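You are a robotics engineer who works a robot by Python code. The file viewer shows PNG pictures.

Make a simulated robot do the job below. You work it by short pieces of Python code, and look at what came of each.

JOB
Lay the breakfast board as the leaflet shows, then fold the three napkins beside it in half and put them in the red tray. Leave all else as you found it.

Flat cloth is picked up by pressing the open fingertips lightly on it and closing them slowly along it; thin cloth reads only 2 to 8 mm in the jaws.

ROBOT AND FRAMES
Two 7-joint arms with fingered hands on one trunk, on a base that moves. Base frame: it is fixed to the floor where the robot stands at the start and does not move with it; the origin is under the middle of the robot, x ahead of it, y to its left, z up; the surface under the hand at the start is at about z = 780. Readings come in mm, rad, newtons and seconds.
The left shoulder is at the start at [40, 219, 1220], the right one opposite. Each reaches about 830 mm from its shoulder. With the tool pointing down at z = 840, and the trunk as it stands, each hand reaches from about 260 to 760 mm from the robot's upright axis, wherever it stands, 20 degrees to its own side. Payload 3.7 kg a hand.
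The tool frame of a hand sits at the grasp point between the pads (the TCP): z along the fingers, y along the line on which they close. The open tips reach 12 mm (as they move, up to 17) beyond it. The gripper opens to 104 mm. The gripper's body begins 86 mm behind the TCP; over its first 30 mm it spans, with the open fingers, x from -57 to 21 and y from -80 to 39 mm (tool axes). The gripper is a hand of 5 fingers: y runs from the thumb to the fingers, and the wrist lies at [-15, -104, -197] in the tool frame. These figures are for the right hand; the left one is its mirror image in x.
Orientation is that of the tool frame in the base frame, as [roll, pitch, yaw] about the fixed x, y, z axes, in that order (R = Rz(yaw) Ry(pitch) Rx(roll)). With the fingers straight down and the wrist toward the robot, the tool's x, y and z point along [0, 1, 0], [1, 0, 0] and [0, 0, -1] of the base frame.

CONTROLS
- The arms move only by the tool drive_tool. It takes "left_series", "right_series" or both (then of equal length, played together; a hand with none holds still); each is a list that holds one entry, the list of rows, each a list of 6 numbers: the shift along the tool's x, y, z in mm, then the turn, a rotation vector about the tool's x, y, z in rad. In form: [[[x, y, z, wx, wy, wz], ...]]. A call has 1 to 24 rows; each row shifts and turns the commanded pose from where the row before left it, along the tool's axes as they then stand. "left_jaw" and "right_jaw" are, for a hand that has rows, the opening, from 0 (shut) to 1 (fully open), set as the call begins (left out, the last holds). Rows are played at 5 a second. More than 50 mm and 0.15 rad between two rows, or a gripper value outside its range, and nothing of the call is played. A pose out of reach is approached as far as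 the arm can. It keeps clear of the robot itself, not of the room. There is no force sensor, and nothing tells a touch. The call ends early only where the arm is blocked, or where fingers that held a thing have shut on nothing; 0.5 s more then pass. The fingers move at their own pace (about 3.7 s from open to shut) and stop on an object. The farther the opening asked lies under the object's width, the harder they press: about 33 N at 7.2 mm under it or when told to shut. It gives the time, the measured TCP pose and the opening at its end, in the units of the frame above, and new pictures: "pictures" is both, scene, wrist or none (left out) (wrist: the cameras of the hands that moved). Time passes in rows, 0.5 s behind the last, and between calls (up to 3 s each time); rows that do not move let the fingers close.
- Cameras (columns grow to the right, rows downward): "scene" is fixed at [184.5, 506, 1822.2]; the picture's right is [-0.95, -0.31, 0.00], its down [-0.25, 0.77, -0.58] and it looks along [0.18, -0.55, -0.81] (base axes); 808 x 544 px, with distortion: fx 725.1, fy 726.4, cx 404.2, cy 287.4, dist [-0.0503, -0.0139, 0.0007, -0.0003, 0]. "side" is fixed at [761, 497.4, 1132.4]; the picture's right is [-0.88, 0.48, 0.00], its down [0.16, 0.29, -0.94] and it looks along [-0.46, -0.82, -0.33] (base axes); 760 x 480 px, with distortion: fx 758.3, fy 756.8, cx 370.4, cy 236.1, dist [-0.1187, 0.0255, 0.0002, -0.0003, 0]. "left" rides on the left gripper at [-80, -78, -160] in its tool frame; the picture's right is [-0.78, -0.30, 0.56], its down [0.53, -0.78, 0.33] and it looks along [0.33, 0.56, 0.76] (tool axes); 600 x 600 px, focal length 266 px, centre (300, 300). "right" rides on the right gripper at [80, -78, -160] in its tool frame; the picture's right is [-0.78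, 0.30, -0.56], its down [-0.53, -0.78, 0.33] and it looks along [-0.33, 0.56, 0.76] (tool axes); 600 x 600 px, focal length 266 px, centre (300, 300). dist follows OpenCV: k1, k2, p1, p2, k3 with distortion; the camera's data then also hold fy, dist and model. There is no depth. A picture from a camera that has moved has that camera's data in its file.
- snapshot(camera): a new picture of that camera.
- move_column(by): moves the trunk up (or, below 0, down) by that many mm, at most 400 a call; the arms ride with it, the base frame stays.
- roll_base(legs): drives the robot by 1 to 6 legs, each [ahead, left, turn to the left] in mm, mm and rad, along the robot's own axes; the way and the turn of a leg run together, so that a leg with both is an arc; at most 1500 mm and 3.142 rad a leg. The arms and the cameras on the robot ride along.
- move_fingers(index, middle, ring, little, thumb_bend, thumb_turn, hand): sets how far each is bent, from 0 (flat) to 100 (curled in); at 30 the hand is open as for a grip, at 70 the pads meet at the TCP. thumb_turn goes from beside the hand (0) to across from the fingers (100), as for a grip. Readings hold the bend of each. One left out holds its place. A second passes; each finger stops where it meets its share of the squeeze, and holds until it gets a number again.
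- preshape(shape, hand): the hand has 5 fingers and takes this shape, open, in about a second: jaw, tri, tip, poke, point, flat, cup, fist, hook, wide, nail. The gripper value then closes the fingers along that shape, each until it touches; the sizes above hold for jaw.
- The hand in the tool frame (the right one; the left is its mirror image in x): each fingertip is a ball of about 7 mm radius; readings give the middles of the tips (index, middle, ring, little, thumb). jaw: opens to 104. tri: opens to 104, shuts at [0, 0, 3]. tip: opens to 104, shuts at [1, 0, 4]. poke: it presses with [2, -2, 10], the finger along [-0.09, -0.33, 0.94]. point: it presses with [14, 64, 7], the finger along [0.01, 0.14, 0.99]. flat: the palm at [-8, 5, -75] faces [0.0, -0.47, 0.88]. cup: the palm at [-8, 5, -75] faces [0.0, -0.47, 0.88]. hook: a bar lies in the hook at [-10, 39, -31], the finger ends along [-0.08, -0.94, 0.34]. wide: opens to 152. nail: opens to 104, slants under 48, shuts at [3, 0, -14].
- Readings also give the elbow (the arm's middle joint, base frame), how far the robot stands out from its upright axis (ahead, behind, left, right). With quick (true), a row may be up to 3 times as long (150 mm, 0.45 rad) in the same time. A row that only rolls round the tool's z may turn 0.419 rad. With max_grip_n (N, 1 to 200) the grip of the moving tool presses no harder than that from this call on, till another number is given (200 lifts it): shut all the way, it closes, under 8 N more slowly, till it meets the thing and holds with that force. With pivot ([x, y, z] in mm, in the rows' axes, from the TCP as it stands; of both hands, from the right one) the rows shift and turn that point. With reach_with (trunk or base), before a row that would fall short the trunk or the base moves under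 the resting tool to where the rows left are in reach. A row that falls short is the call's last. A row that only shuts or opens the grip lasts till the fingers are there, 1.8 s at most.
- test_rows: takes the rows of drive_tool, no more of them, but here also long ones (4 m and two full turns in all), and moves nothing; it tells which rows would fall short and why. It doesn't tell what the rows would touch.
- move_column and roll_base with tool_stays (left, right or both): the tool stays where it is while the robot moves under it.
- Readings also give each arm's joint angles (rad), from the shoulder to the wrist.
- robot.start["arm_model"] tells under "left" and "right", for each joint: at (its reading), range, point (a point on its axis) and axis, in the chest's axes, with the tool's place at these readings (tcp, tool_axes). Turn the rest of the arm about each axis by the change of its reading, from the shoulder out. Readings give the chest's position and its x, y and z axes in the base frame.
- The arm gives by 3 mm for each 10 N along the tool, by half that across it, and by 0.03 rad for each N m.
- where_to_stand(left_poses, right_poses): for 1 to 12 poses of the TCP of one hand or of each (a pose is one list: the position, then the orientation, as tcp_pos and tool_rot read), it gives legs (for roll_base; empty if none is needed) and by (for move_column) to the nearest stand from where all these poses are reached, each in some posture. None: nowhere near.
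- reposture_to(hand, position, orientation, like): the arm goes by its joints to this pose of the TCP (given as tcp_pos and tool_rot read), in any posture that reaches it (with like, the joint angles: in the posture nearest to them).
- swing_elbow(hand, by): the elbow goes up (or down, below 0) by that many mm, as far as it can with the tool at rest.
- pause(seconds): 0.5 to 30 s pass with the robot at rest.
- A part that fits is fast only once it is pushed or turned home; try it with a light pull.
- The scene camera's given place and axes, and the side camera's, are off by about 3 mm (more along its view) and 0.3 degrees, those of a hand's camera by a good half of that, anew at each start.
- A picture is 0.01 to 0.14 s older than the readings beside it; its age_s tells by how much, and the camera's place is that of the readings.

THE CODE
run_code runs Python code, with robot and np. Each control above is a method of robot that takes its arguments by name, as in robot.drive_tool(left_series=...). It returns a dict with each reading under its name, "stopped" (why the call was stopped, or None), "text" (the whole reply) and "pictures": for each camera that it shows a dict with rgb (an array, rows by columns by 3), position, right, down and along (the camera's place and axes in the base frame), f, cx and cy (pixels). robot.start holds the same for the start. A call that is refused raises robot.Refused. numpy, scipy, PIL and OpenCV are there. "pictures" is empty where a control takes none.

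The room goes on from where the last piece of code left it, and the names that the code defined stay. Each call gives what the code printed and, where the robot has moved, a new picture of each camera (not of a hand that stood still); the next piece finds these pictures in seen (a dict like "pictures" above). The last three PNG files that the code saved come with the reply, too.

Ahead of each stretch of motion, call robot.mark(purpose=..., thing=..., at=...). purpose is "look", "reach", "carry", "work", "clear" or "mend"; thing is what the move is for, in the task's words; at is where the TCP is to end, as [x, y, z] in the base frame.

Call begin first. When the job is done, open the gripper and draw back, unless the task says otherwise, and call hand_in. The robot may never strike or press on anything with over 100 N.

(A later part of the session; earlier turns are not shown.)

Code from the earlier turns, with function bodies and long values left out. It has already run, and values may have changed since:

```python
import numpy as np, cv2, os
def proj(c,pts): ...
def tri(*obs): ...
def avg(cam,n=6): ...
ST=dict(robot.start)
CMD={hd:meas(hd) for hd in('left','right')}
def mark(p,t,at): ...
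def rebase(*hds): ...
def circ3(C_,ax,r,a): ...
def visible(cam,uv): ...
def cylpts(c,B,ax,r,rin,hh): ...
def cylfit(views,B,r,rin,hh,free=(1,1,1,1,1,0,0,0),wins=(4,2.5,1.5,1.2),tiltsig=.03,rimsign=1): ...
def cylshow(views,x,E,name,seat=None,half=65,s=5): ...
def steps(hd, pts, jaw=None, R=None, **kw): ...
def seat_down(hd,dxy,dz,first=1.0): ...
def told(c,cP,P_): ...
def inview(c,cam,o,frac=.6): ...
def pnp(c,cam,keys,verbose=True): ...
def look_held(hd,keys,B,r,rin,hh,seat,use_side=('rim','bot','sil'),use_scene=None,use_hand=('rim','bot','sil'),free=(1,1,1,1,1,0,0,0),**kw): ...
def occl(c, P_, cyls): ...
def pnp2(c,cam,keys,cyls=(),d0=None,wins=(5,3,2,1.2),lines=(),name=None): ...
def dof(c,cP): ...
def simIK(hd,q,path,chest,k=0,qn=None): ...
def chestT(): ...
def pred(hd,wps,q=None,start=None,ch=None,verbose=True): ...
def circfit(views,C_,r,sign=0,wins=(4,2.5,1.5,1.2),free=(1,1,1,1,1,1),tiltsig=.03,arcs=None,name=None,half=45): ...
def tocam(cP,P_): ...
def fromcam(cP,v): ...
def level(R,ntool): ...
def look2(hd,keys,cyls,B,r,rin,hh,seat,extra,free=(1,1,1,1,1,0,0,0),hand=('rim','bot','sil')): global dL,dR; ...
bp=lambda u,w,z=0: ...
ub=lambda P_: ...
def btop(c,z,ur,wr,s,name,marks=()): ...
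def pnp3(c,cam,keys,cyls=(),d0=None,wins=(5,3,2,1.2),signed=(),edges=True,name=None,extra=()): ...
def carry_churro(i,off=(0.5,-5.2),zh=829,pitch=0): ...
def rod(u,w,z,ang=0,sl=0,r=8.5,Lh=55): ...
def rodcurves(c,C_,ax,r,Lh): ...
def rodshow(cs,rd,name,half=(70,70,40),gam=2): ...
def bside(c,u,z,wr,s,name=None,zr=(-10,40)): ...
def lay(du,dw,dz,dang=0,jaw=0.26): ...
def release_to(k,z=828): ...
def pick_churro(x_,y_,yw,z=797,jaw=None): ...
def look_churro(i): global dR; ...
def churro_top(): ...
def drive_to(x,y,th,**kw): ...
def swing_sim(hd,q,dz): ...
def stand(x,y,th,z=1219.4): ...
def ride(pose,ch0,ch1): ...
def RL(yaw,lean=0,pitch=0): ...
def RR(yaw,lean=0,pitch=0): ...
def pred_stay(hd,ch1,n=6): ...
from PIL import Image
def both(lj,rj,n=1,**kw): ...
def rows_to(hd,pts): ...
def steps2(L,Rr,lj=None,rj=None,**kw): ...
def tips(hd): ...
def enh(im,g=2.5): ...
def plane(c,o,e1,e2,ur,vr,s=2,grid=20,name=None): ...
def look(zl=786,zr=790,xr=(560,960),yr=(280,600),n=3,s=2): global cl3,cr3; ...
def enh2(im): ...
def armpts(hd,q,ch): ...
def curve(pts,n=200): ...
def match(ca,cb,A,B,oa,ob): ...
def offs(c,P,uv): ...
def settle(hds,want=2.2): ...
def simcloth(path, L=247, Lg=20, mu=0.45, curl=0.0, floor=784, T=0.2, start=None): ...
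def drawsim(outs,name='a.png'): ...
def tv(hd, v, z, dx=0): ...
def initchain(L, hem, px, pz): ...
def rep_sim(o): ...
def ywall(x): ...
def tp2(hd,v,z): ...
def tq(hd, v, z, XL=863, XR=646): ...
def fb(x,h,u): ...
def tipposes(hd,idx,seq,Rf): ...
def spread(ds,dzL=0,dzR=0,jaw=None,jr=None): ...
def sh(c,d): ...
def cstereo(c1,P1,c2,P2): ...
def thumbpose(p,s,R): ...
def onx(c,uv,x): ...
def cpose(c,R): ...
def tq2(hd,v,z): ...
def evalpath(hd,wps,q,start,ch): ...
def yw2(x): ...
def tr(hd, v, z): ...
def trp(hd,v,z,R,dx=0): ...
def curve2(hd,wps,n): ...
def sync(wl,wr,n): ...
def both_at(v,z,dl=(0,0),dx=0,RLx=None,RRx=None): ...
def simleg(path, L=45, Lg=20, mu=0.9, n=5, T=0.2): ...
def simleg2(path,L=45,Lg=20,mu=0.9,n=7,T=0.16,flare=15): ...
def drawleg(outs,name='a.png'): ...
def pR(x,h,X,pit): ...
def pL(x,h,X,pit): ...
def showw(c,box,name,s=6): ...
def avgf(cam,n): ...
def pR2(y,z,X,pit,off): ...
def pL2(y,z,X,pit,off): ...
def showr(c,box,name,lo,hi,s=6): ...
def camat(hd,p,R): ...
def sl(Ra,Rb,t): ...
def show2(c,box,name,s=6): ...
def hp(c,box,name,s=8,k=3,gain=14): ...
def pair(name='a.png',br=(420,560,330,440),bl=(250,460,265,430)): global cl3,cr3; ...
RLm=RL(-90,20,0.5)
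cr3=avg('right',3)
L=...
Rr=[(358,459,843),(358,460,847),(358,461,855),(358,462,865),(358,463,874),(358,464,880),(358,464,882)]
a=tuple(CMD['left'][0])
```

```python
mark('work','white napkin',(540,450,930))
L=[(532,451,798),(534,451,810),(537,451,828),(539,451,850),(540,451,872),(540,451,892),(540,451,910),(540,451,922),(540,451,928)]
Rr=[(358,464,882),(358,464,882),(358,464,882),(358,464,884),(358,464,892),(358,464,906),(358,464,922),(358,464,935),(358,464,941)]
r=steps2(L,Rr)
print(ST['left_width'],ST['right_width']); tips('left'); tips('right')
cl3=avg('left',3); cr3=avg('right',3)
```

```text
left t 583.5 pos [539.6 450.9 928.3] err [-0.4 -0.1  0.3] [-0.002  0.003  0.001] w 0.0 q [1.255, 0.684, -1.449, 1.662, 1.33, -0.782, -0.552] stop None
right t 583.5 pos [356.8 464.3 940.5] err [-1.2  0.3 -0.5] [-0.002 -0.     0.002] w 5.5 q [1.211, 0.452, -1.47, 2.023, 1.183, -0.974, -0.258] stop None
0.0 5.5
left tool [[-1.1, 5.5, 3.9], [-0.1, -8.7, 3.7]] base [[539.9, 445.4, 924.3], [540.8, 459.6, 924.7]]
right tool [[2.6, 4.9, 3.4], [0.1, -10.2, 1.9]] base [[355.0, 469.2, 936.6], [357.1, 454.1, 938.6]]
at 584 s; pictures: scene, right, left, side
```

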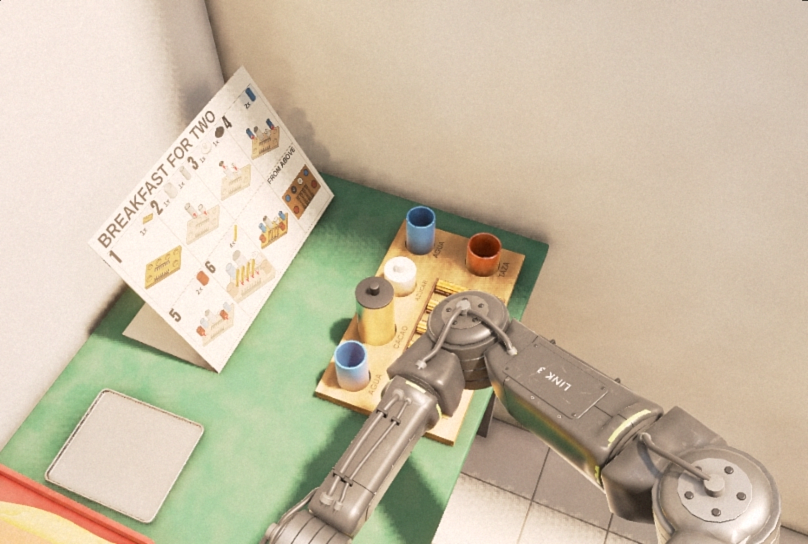

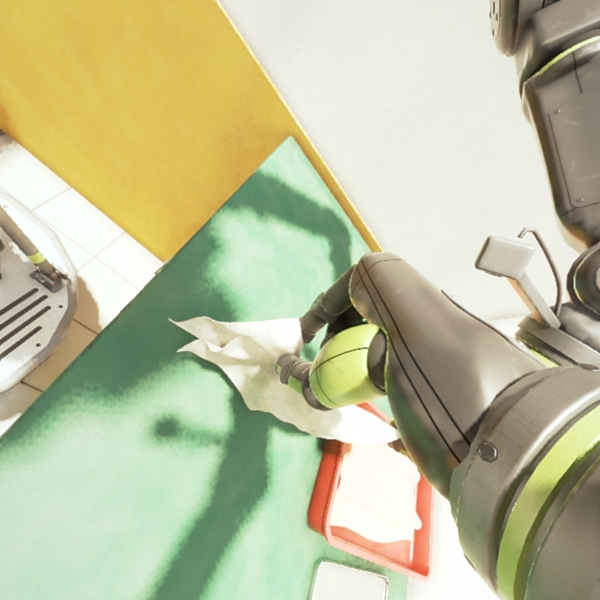

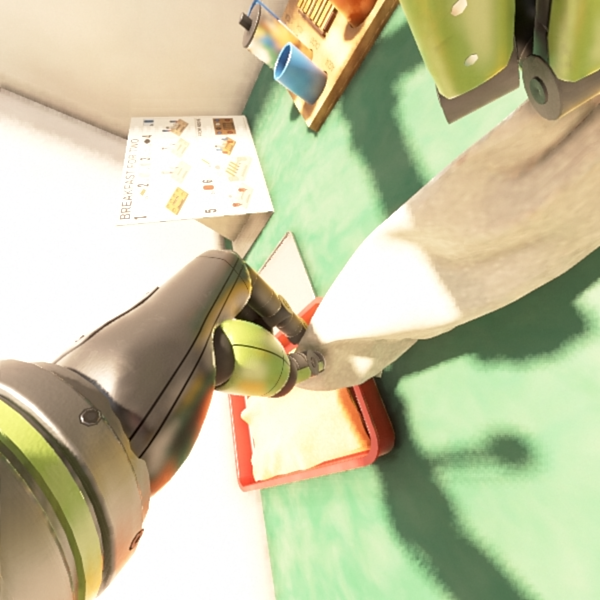

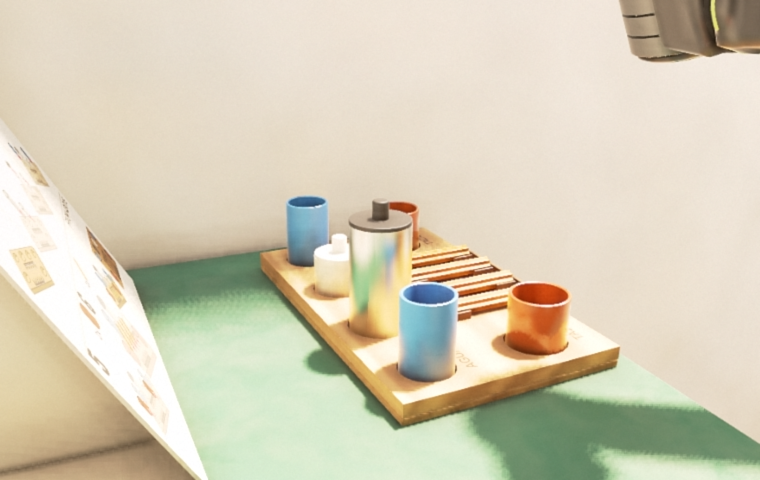

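```python
Image.fromarray(cr3['rgb'][290:470,150:430]).resize((1400,900),Image.BICUBIC).save('a.png')
Image.fromarray(cl3['rgb'][80:420,270:600]).resize((1155,1190),Image.BICUBIC).save('c.png')
def sideview(c,y,xr,zr,s=3,grid=25):
    xs=np.arange(xr[0],xr[1],1/s); zs=np.arange(zr[1],zr[0],-1/s)
    X,Z=np.meshgrid(xs,zs)
    uv=proj(c,np.c_[X.ravel(),np.full(X.size,y),Z.ravel()]).astype(np.float32)
    im=cv2.remap(c['rgb'],uv[:,0].reshape(X.shape),uv[:,1].reshape(X.shape),cv2.INTER_CUBIC)
    for z in range(int(np.ceil(zr[0]/grid)*grid),int(zr[1]),grid):
        v=int((zr[1]-z)*s); cv2.putText(im,str(z),(2,v-2),0,0.4,(255,0,255),1)
        for x in range(int(np.ceil(xr[0]/grid)*grid),int(xr[1]),grid):
            cv2.drawMarker(im,(int((x-xr[0])*s),v),(255,0,255),cv2.MARKER_CROSS,7,1)
    for x in range(int(np.ceil(xr[0]/50)*50),int(xr[1]),50): cv2.putText(im,str(x),(int((x-xr[0])*s)+2,12),0,0.4,(255,0,255),1)
    return im
Image.fromarray(np.vstack([sideview(cl3,453,(280,640),(760,980)),sideview(cr3,462,(285,645),(765,985))])).save('b.png')
print(cl3['position'],cr3['position'])
```

```text
[ 410.  529. 1051.] [ 243.4  385.5 1077.8]
at 584 s; pictures: a.png, c.png, b.png
```

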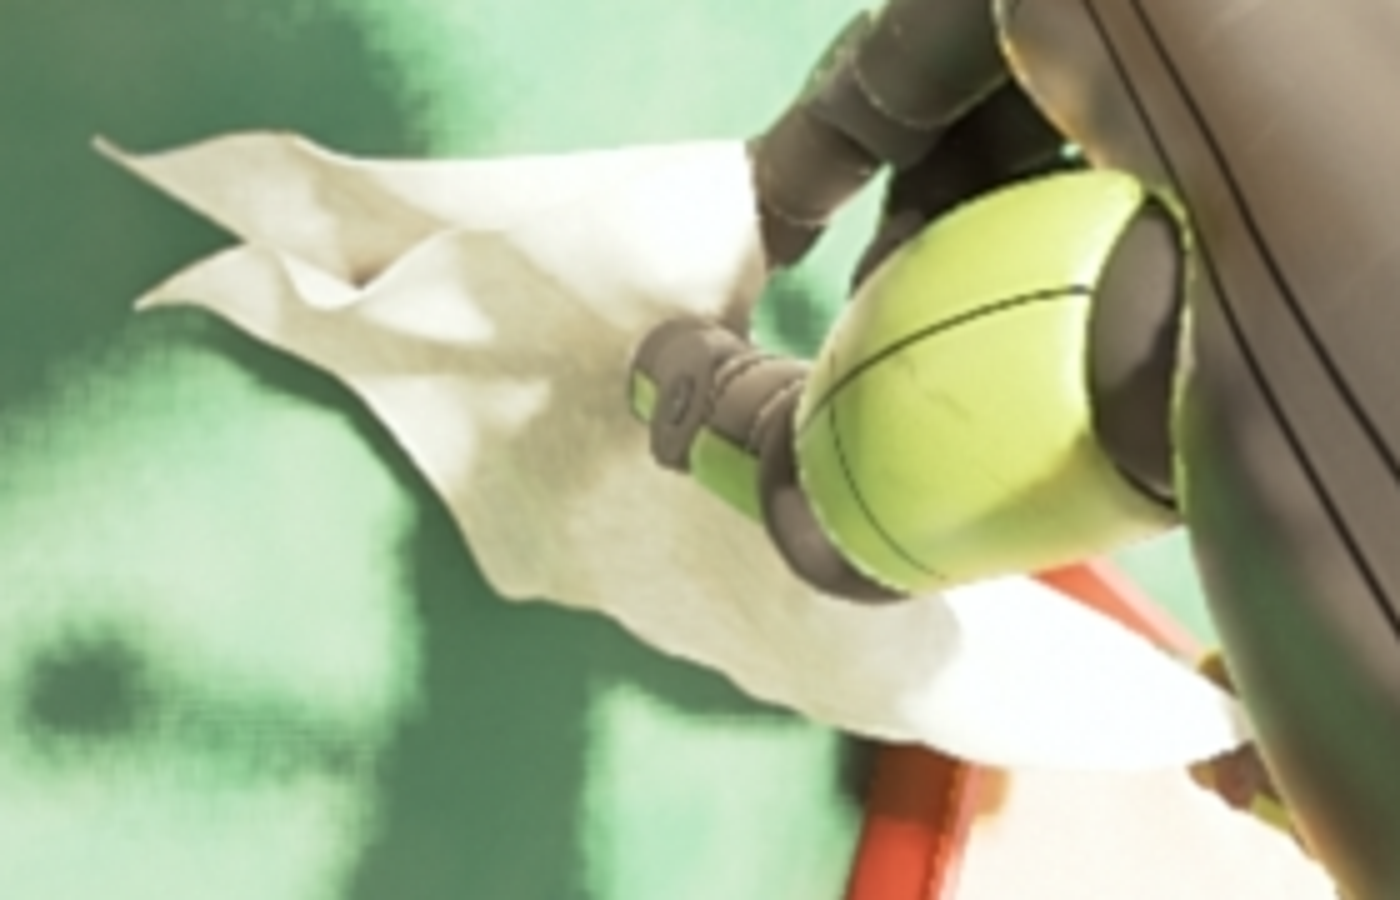

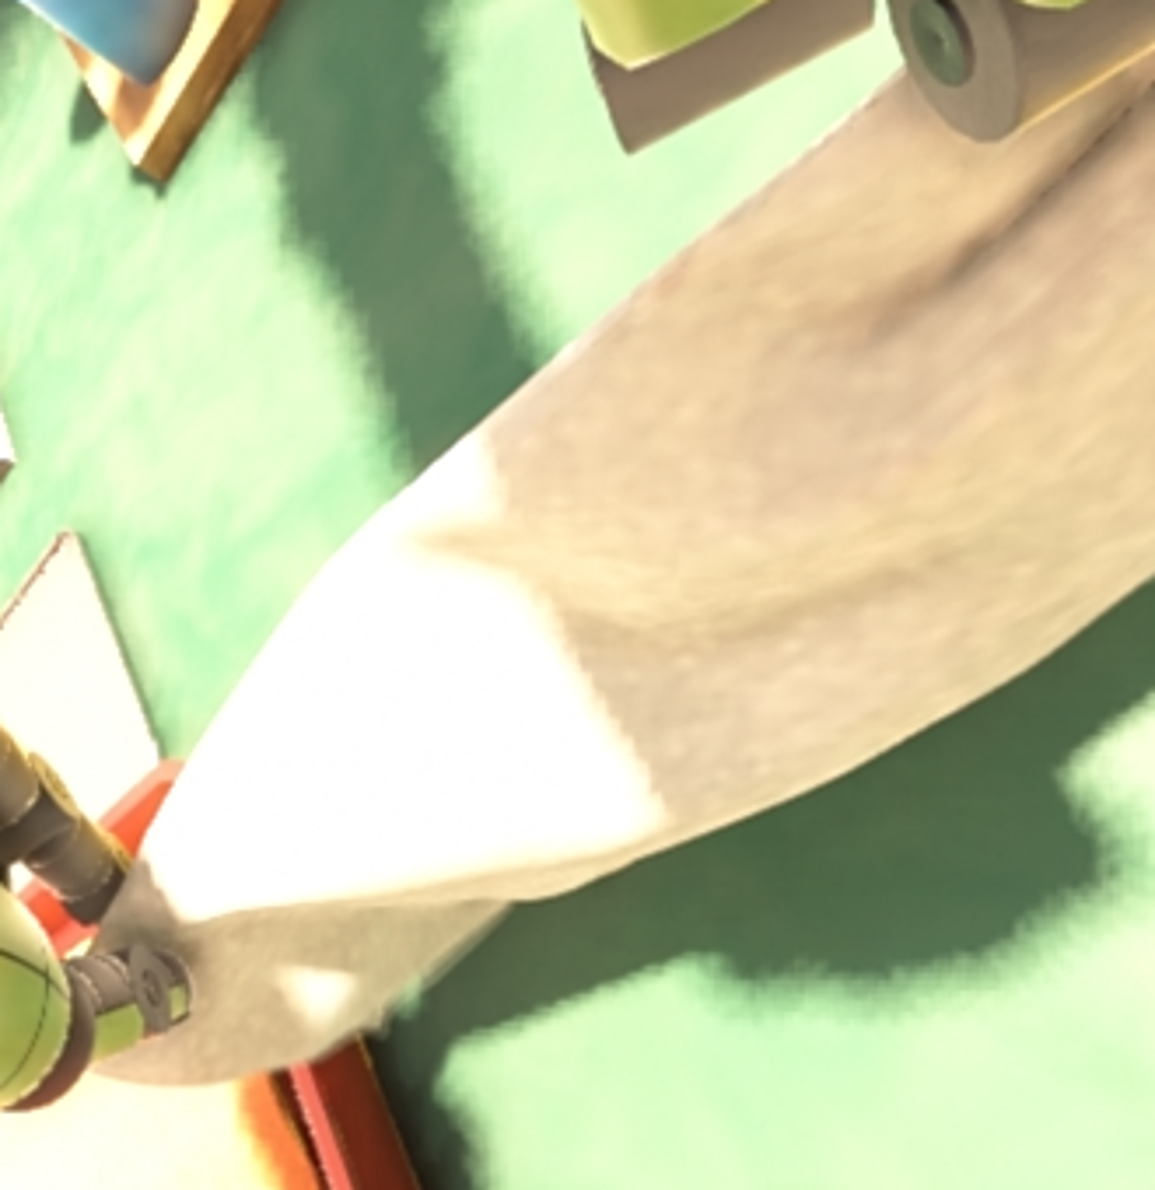

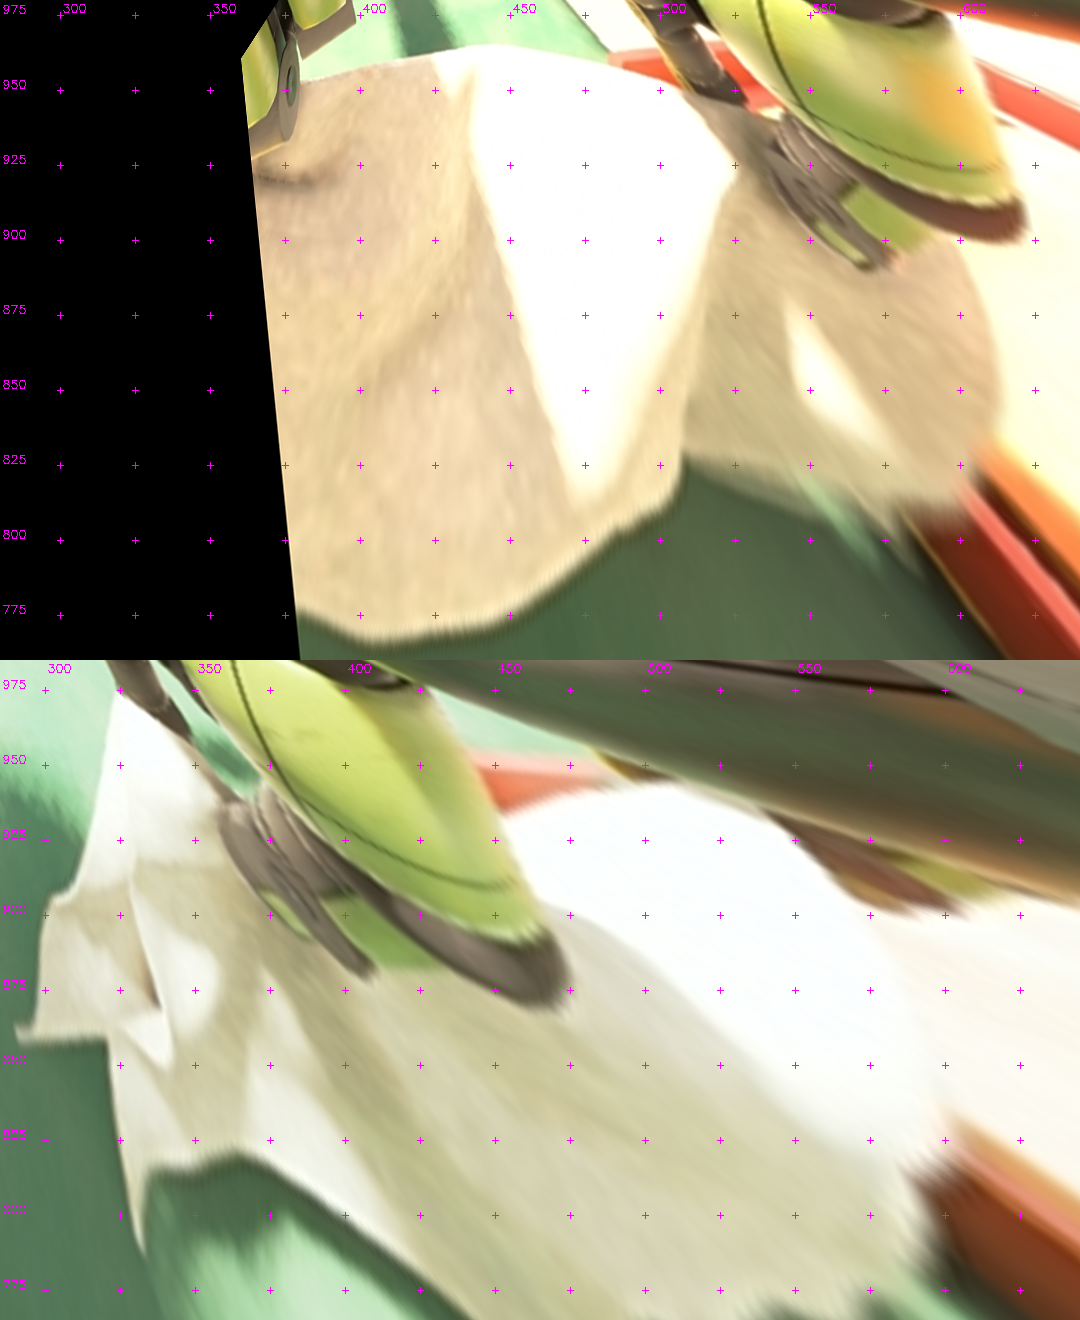

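```python
def pair(yc,z,pitch=0,dz=12.5,off=(0,0)):
    l=np.array([849-off[0],yc-7.3-off[1],z]); r=np.array([665.5-off[0],yc+21.4-off[1],z+dz])
    return (l,RL(-94.5,20,0.5+pitch)),(r,RR(85.5,13,0.4-pitch))
for p in (0,10):
    a,b=pair(455,818,p); print(p,a[1][:,2].round(2),b[1][:,2].round(2))
off=(208,4)
path=[pair(300,954,0,off=off),pair(345,912,0,off=off),pair(420,854,5,off=off),pair(458,818,10,6.5,off=off)]
for hd,i in (('left',0),('right',1)):
    rows,_=rows_to(hd,[(tuple(p[i][0]),p[i][1]) for p in path])
    t=robot.test_rows(**{hd+'_series':[rows]}); print(hd,t['text'][:600])
```

```text
0 [ 0.34 -0.04 -0.94] [ 0.22 -0.01 -0.97]
10 [ 0.33 -0.2  -0.92] [ 0.21 -0.18 -0.96]
left every row is in reach
left fingertips at the last pose, as now bent (base frame): [[640.0, 441.0, 815.0], [629.0, 460.0, 875.0], [643.0, 463.0, 887.0], [653.0, 465.0, 894.0], [643.0, 454.0, 813.0]]
right every row is in reach
right fingertips at the last pose, as now bent (base frame): [[456.0, 480.0, 821.0], [453.0, 481.0, 878.0], [468.0, 481.0, 890.0], [477.0, 479.0, 898.0], [456.0, 465.0, 824.0]]
at 584 s; pictures: scene, side
```

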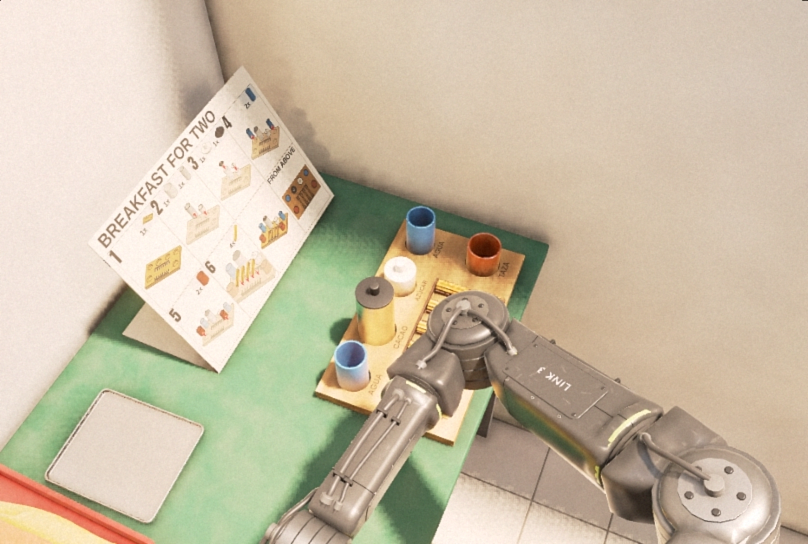

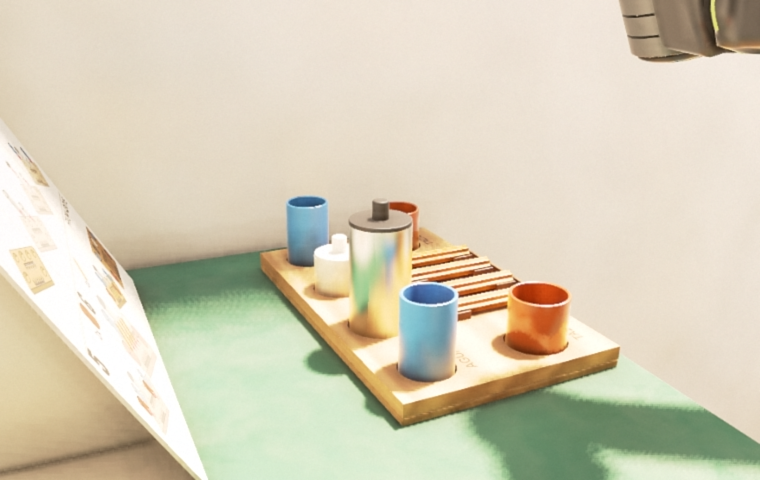

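```python
for hd,i in (('left',0),('right',1)):
    print(hd); pred(hd,[p[i] for p in path])
```

```text
left
[641. 289. 954.] q [ 1.37 -0.05 -1.32  0.56  1.64 -0.9  -1.15] elb [ 371.  586. 1161.] ey 586.0 814.0 ez 1140.0 margin j2 0.35 res 0.0
[641. 334. 912.] q [ 1.28  0.1  -1.33  0.72  1.62 -0.85 -1.16] elb [ 374.  633. 1133.] ey 586.0 633.0 ez 1133.0 margin j2 0.35 res 0.0
[641. 409. 854.] q [ 1.12  0.29 -1.24  0.82  1.73 -0.79 -1.38] elb [ 360.  698. 1089.] ey 633.0 698.0 ez 1089.0 margin j2 0.50 res 0.0
[641. 447. 818.] q [ 1.01  0.33 -1.11  0.74  1.87 -0.81 -1.65] elb [ 345.  714. 1063.] ey 698.0 714.0 ez 1063.0 margin j2 0.69 res 0.0
right
[458. 317. 966.] q [ 1.26  0.7  -1.34  1.73  1.63 -1.   -0.82] elb [ 206.   13. 1147.] ey 13.0 76.0 ez 1118.0 margin j4 0.50 res 0.0
[458. 362. 924.] q [ 1.21  0.59 -1.4   1.7   1.5  -0.92 -0.74] elb [ 225.   40. 1126.] ey 13.0 40.0 ez 1126.0 margin j4 0.78 res 0.0
[458. 437. 866.] q [ 1.17  0.34 -1.51  1.56  1.28 -0.89 -0.56] elb [ 261.  108. 1102.] ey 40.0 108.0 ez 1102.0 margin j2 0.74 res 0.0
[458. 475. 824.] q [ 1.14  0.17 -1.58  1.4   1.18 -0.9  -0.49] elb [ 275.  160. 1087.] ey 108.0 160.0 ez 1087.0 margin j2 0.57 res 0.0
at 584 s; pictures: none, as the robot has not moved
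```

```python
mark('carry','white napkin',(849,451,818))
l0,r0=pair(298,938,0,off=off)
wl=[(np.array([553,425,945.]),RL(-91,20,0.5)),(np.array([600,350,946.]),RL(-93,20,0.5)),l0]
wr=[(np.array([369.5,441,957.5]),RR(89,13,0.4)),(np.array([416.5,373,958.5]),RR(87,13,0.4)),r0]
A,B=sync(wl,wr,10)
r=steps2([(tuple(p),R) for p,R in A],[(tuple(p),R) for p,R in B])
print(ST['left_elbow'],ST['right_elbow'])
if not r['stopped']: r=drive_to(202,465,-0.167)
print(ST['left_width'],ST['right_width'])
look(798,803,yr=(230,590))
```

```text
left t 587.4 pos [640.4 285.2 937.9] err [-0.6 -1.5 -0.1] [ 0.001 -0.005  0.002] w 0.0 q [1.342, -0.049, -1.321, 0.576, 1.613, -0.873, -1.145] stop None
right t 587.4 pos [456.8 315.3 950.5] err [-0.7 -0.1  0. ] [ 0.003 -0.003 -0.002] w 5.5 q [1.244, 0.71, -1.358, 1.737, 1.609, -0.969, -0.826] stop None
[368.0, 587.2, 1152.1] [201.0, 11.0, 1142.0]
None [200.7, 464.8, -0.165] [851.6, 294.1, 937.7] [667.6, 322.3, 949.9]
0.0 5.5
at 590 s; pictures: scene, right, left, side, b.png
```

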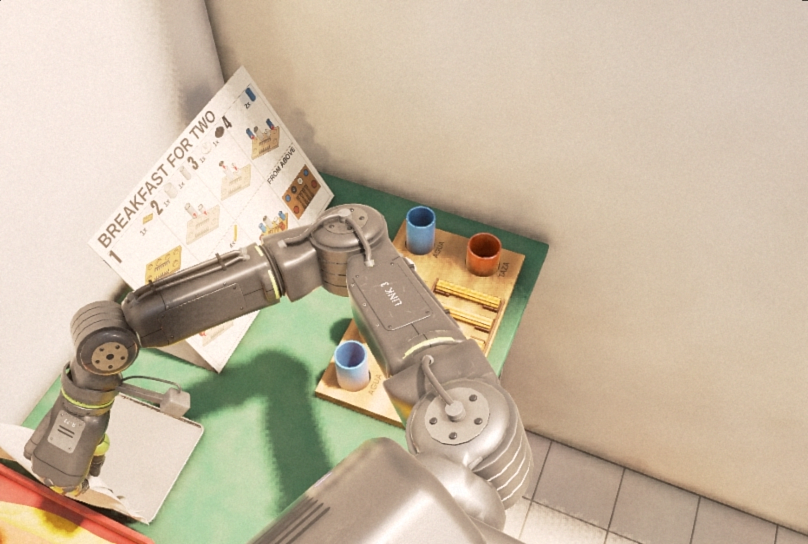

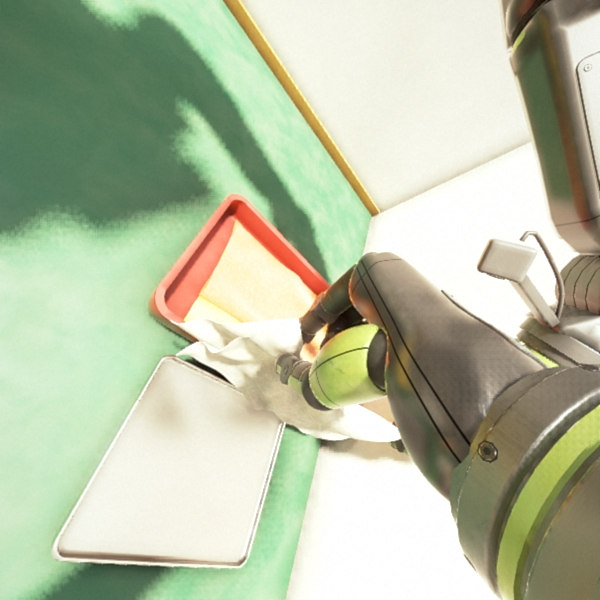

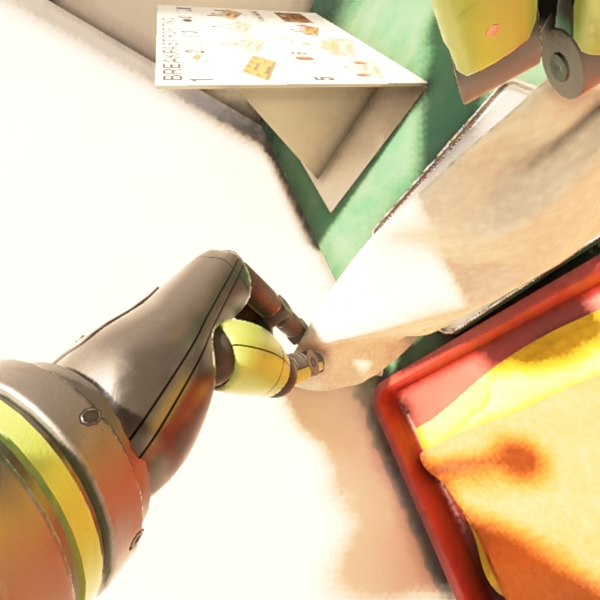

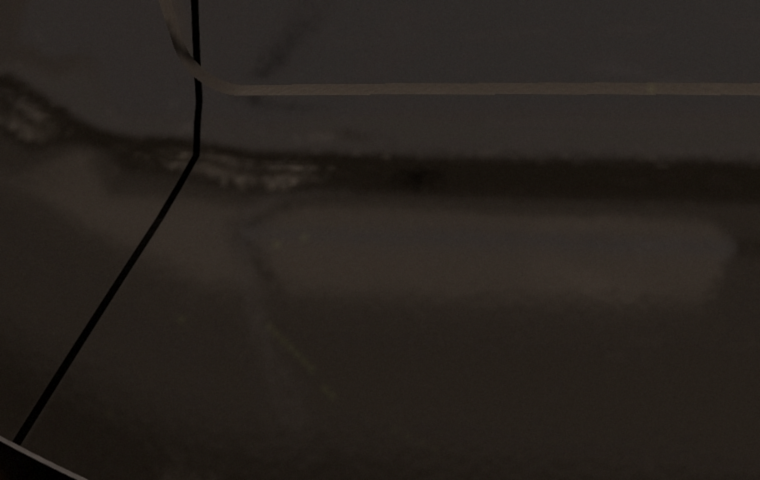

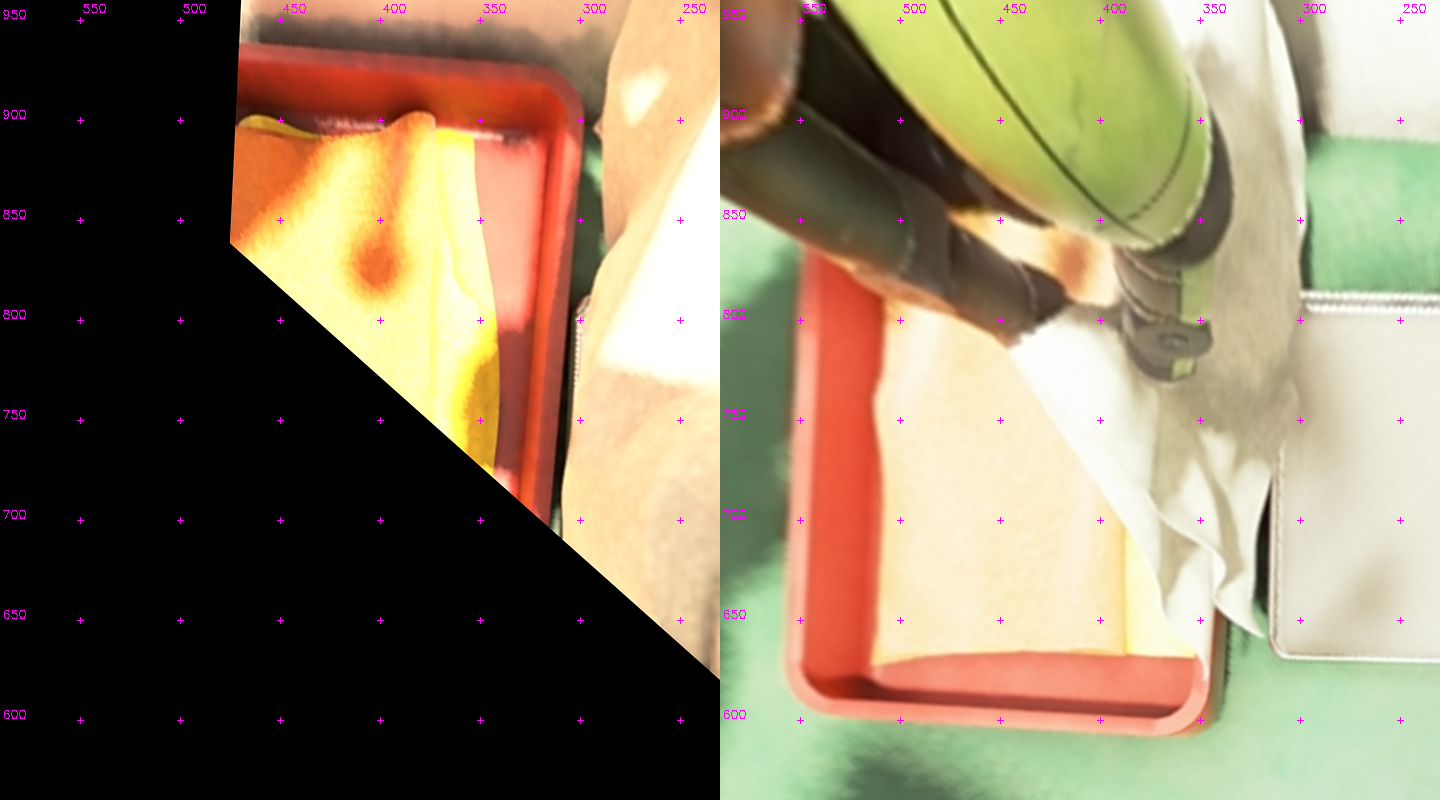

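```python
cs=avg('scene',4)
Image.fromarray(cs['rgb'][400:544,0:200]).resize((1400,1008),Image.BICUBIC).save('a.png')
Image.fromarray(cr3['rgb'][290:470,150:430]).resize((1400,900),Image.BICUBIC).save('c.png')
```

```text
at 591 s; pictures: a.png, c.png
```

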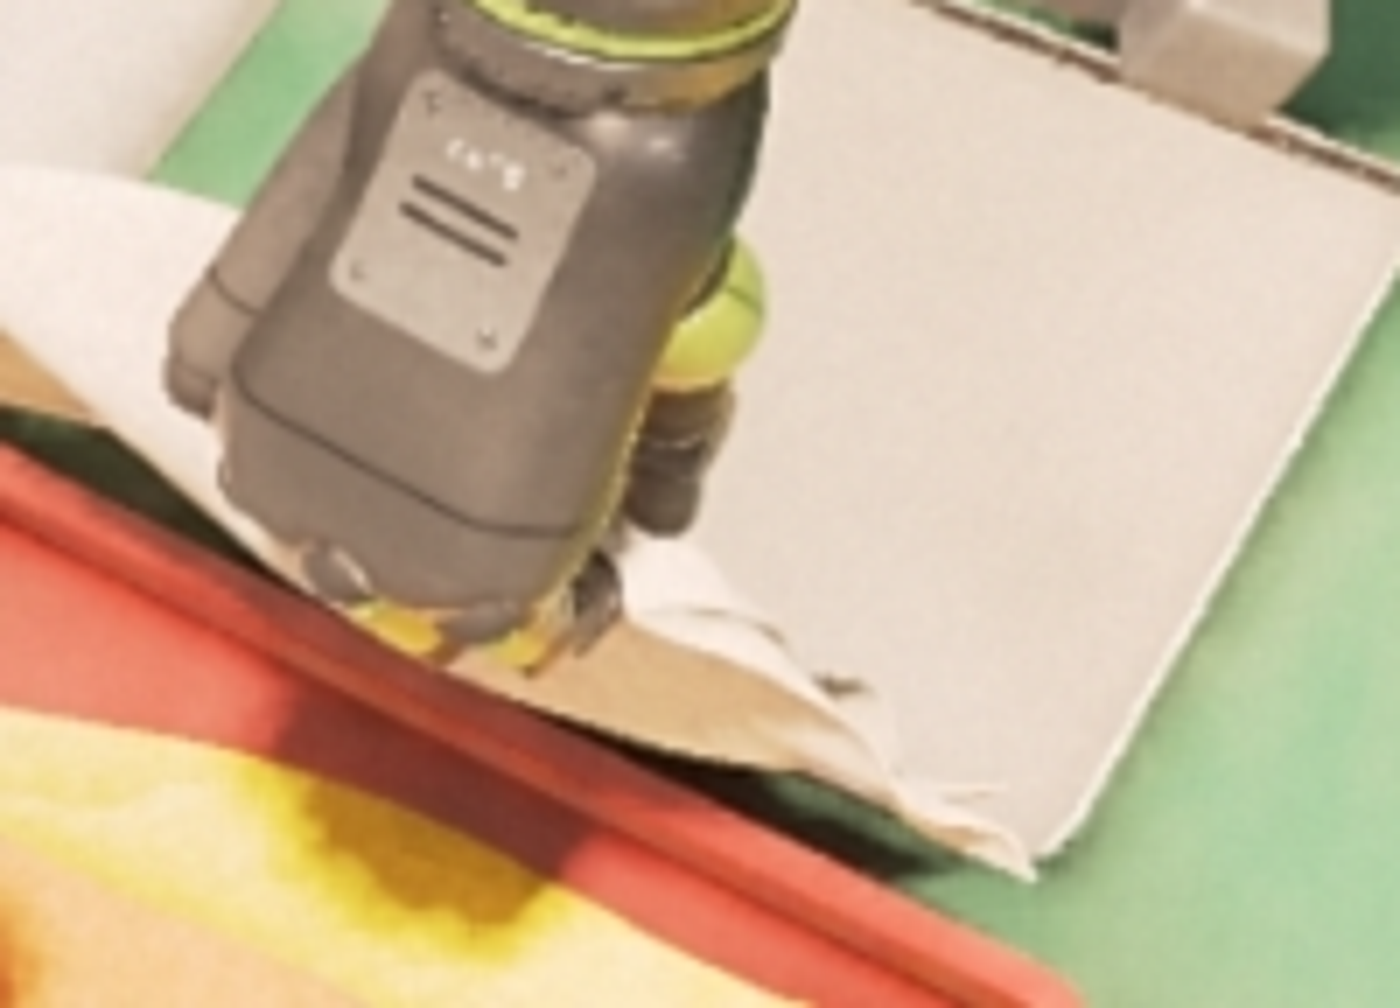

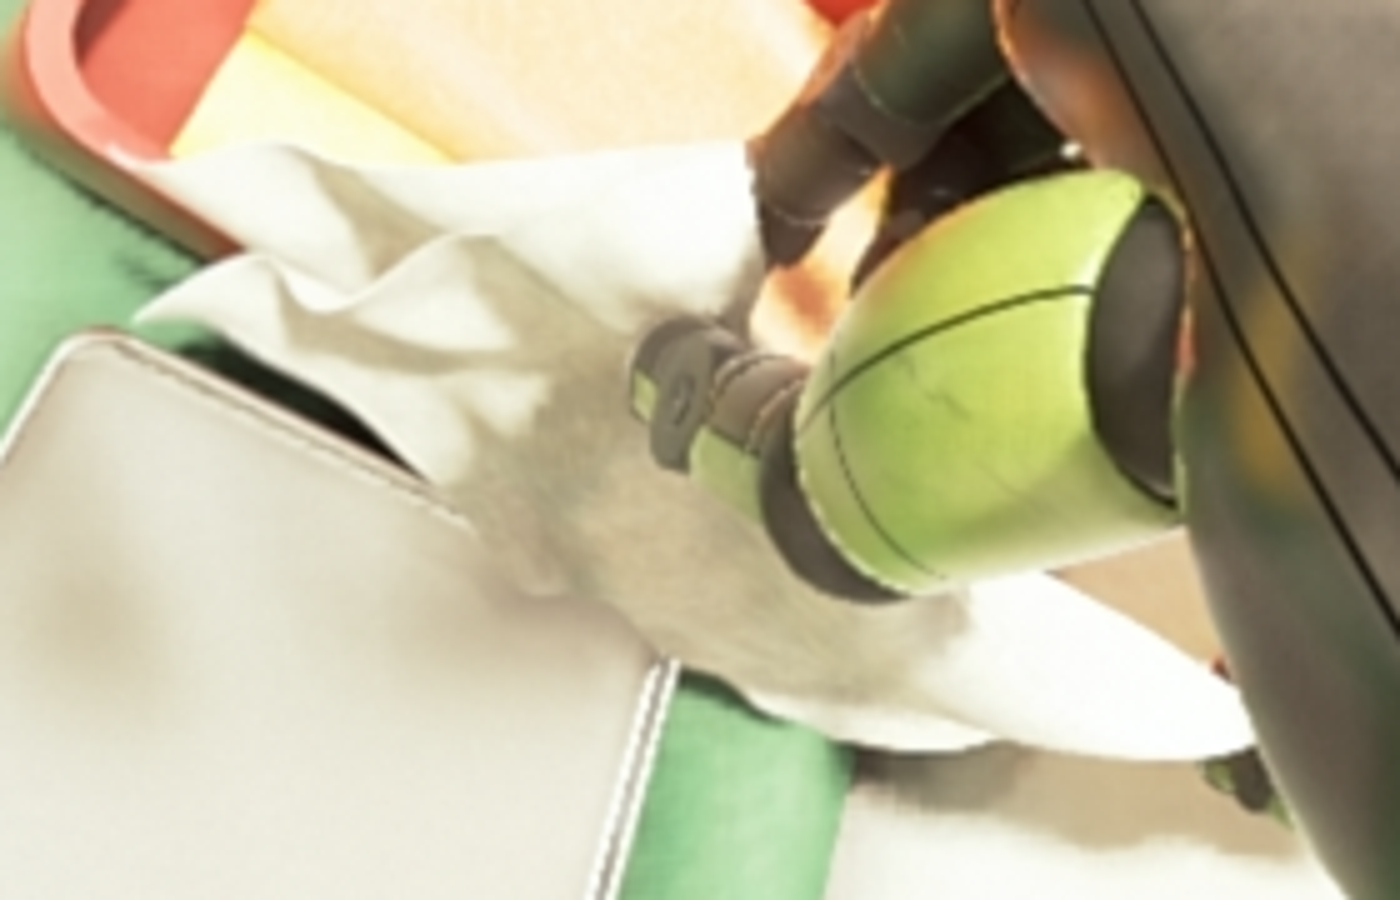

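```python
crs=dict(cr3); crs['position']=np.array(cr3['position'])-np.array([5,7,5.5])
cls=dict(cl3); cls['position']=np.array(cl3['position'])+np.array([0,7,0])
S=lambda u,v:(u/7-0.5,400+v/7-0.5); Q=lambda u,v:(150+u/5-0.5,290+v/5-0.5)
print('lead',tri((cs,S(1035,880)),(crs,Q(105,148))))
print('trail',tri((cs,S(1005,793)),(crs,Q(130,322))))
print('plate corner',tri((cs,S(1045,850)),(crs,Q(85,335))))
Image.fromarray(cl3['rgb'][250:440,290:600]).resize((1550,950),Image.BICUBIC).save('a.png')
```

```text
lead (array([604.7, 324. , 849.6]), [2.4, 4.1])
trail (array([630.6, 305.9, 823.7]), [2.1, 3.3])
plate corner (array([633.2, 307.2, 790.2]), [1.1, 1.7])
at 591 s; pictures: a.png
```

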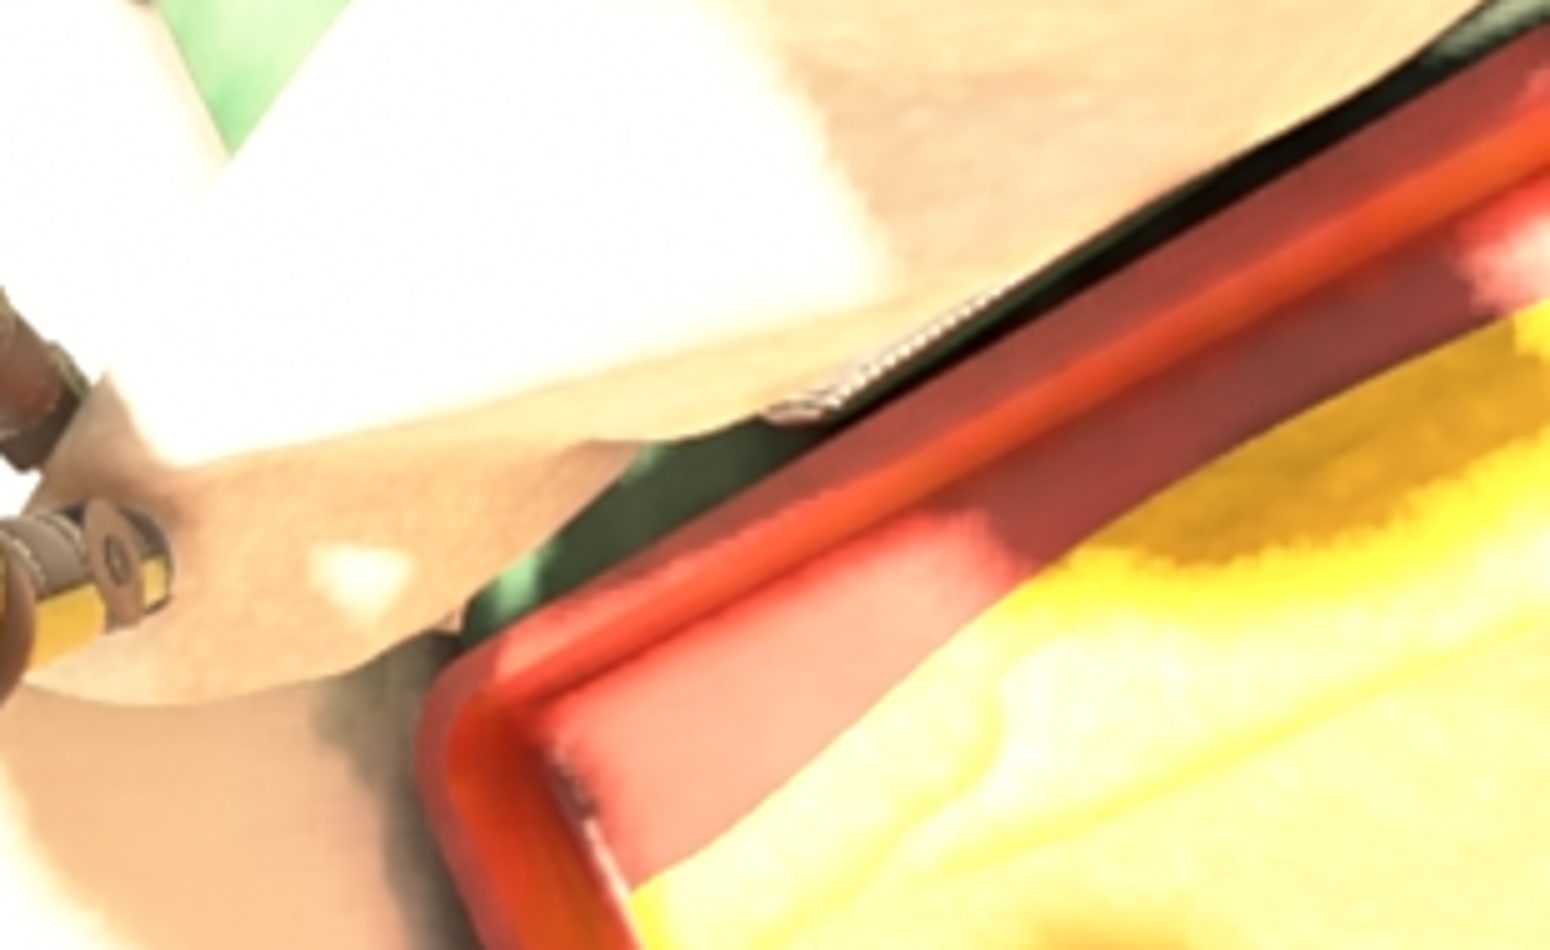

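```python
def pair(yc,z,pitch=0,dz=12.5,off=(0,0)):
    l=np.array([854.5-off[0],yc-7.5-off[1],z]); r=np.array([670.5-off[0],yc+21.0-off[1],z+dz])
    return (l,RL(-94.5,20,0.5+pitch)),(r,RR(85.5,13,0.4-pitch))
mark('carry','white napkin',(854,452,820))
W=[pair(296,926,0),pair(302,914,0),pair(326,906,0.5),pair(356,896,2,11.5),pair(386,880,4,10.5),pair(413,860,6,9.5),pair(436,841,8,8.5),pair(452,828,9.5,7.5),pair(461,821,10,6.5)]
A,B=sync([w[0] for w in W],[w[1] for w in W],18)
r=steps2([(tuple(p),R) for p,R in A],[(tuple(p),R) for p,R in B])
print(ST['left_elbow'],ST['right_elbow'],ST['left_width'],ST['right_width'])
look(802,807,yr=(270,590))
```

```text
left t 595.1 pos [854.5 453.4 821. ] err [ 0.  -0.1  0. ] [ 0.002  0.002 -0.002] w 0.0 q [1.018, 0.325, -1.114, 0.735, 1.868, -0.829, -1.651] stop None
right t 595.1 pos [670.6 481.1 827.8] err [ 0.1 -0.9  0.3] [ 0.001 -0.001 -0.001] w 5.5 q [1.14, 0.175, -1.571, 1.412, 1.166, -0.909, -0.48] stop None
[553.1, 717.1, 1066.1] [486.1, 163.0, 1087.9] 0.0 5.5
at 595 s; pictures: scene, right, left, side, b.png
```

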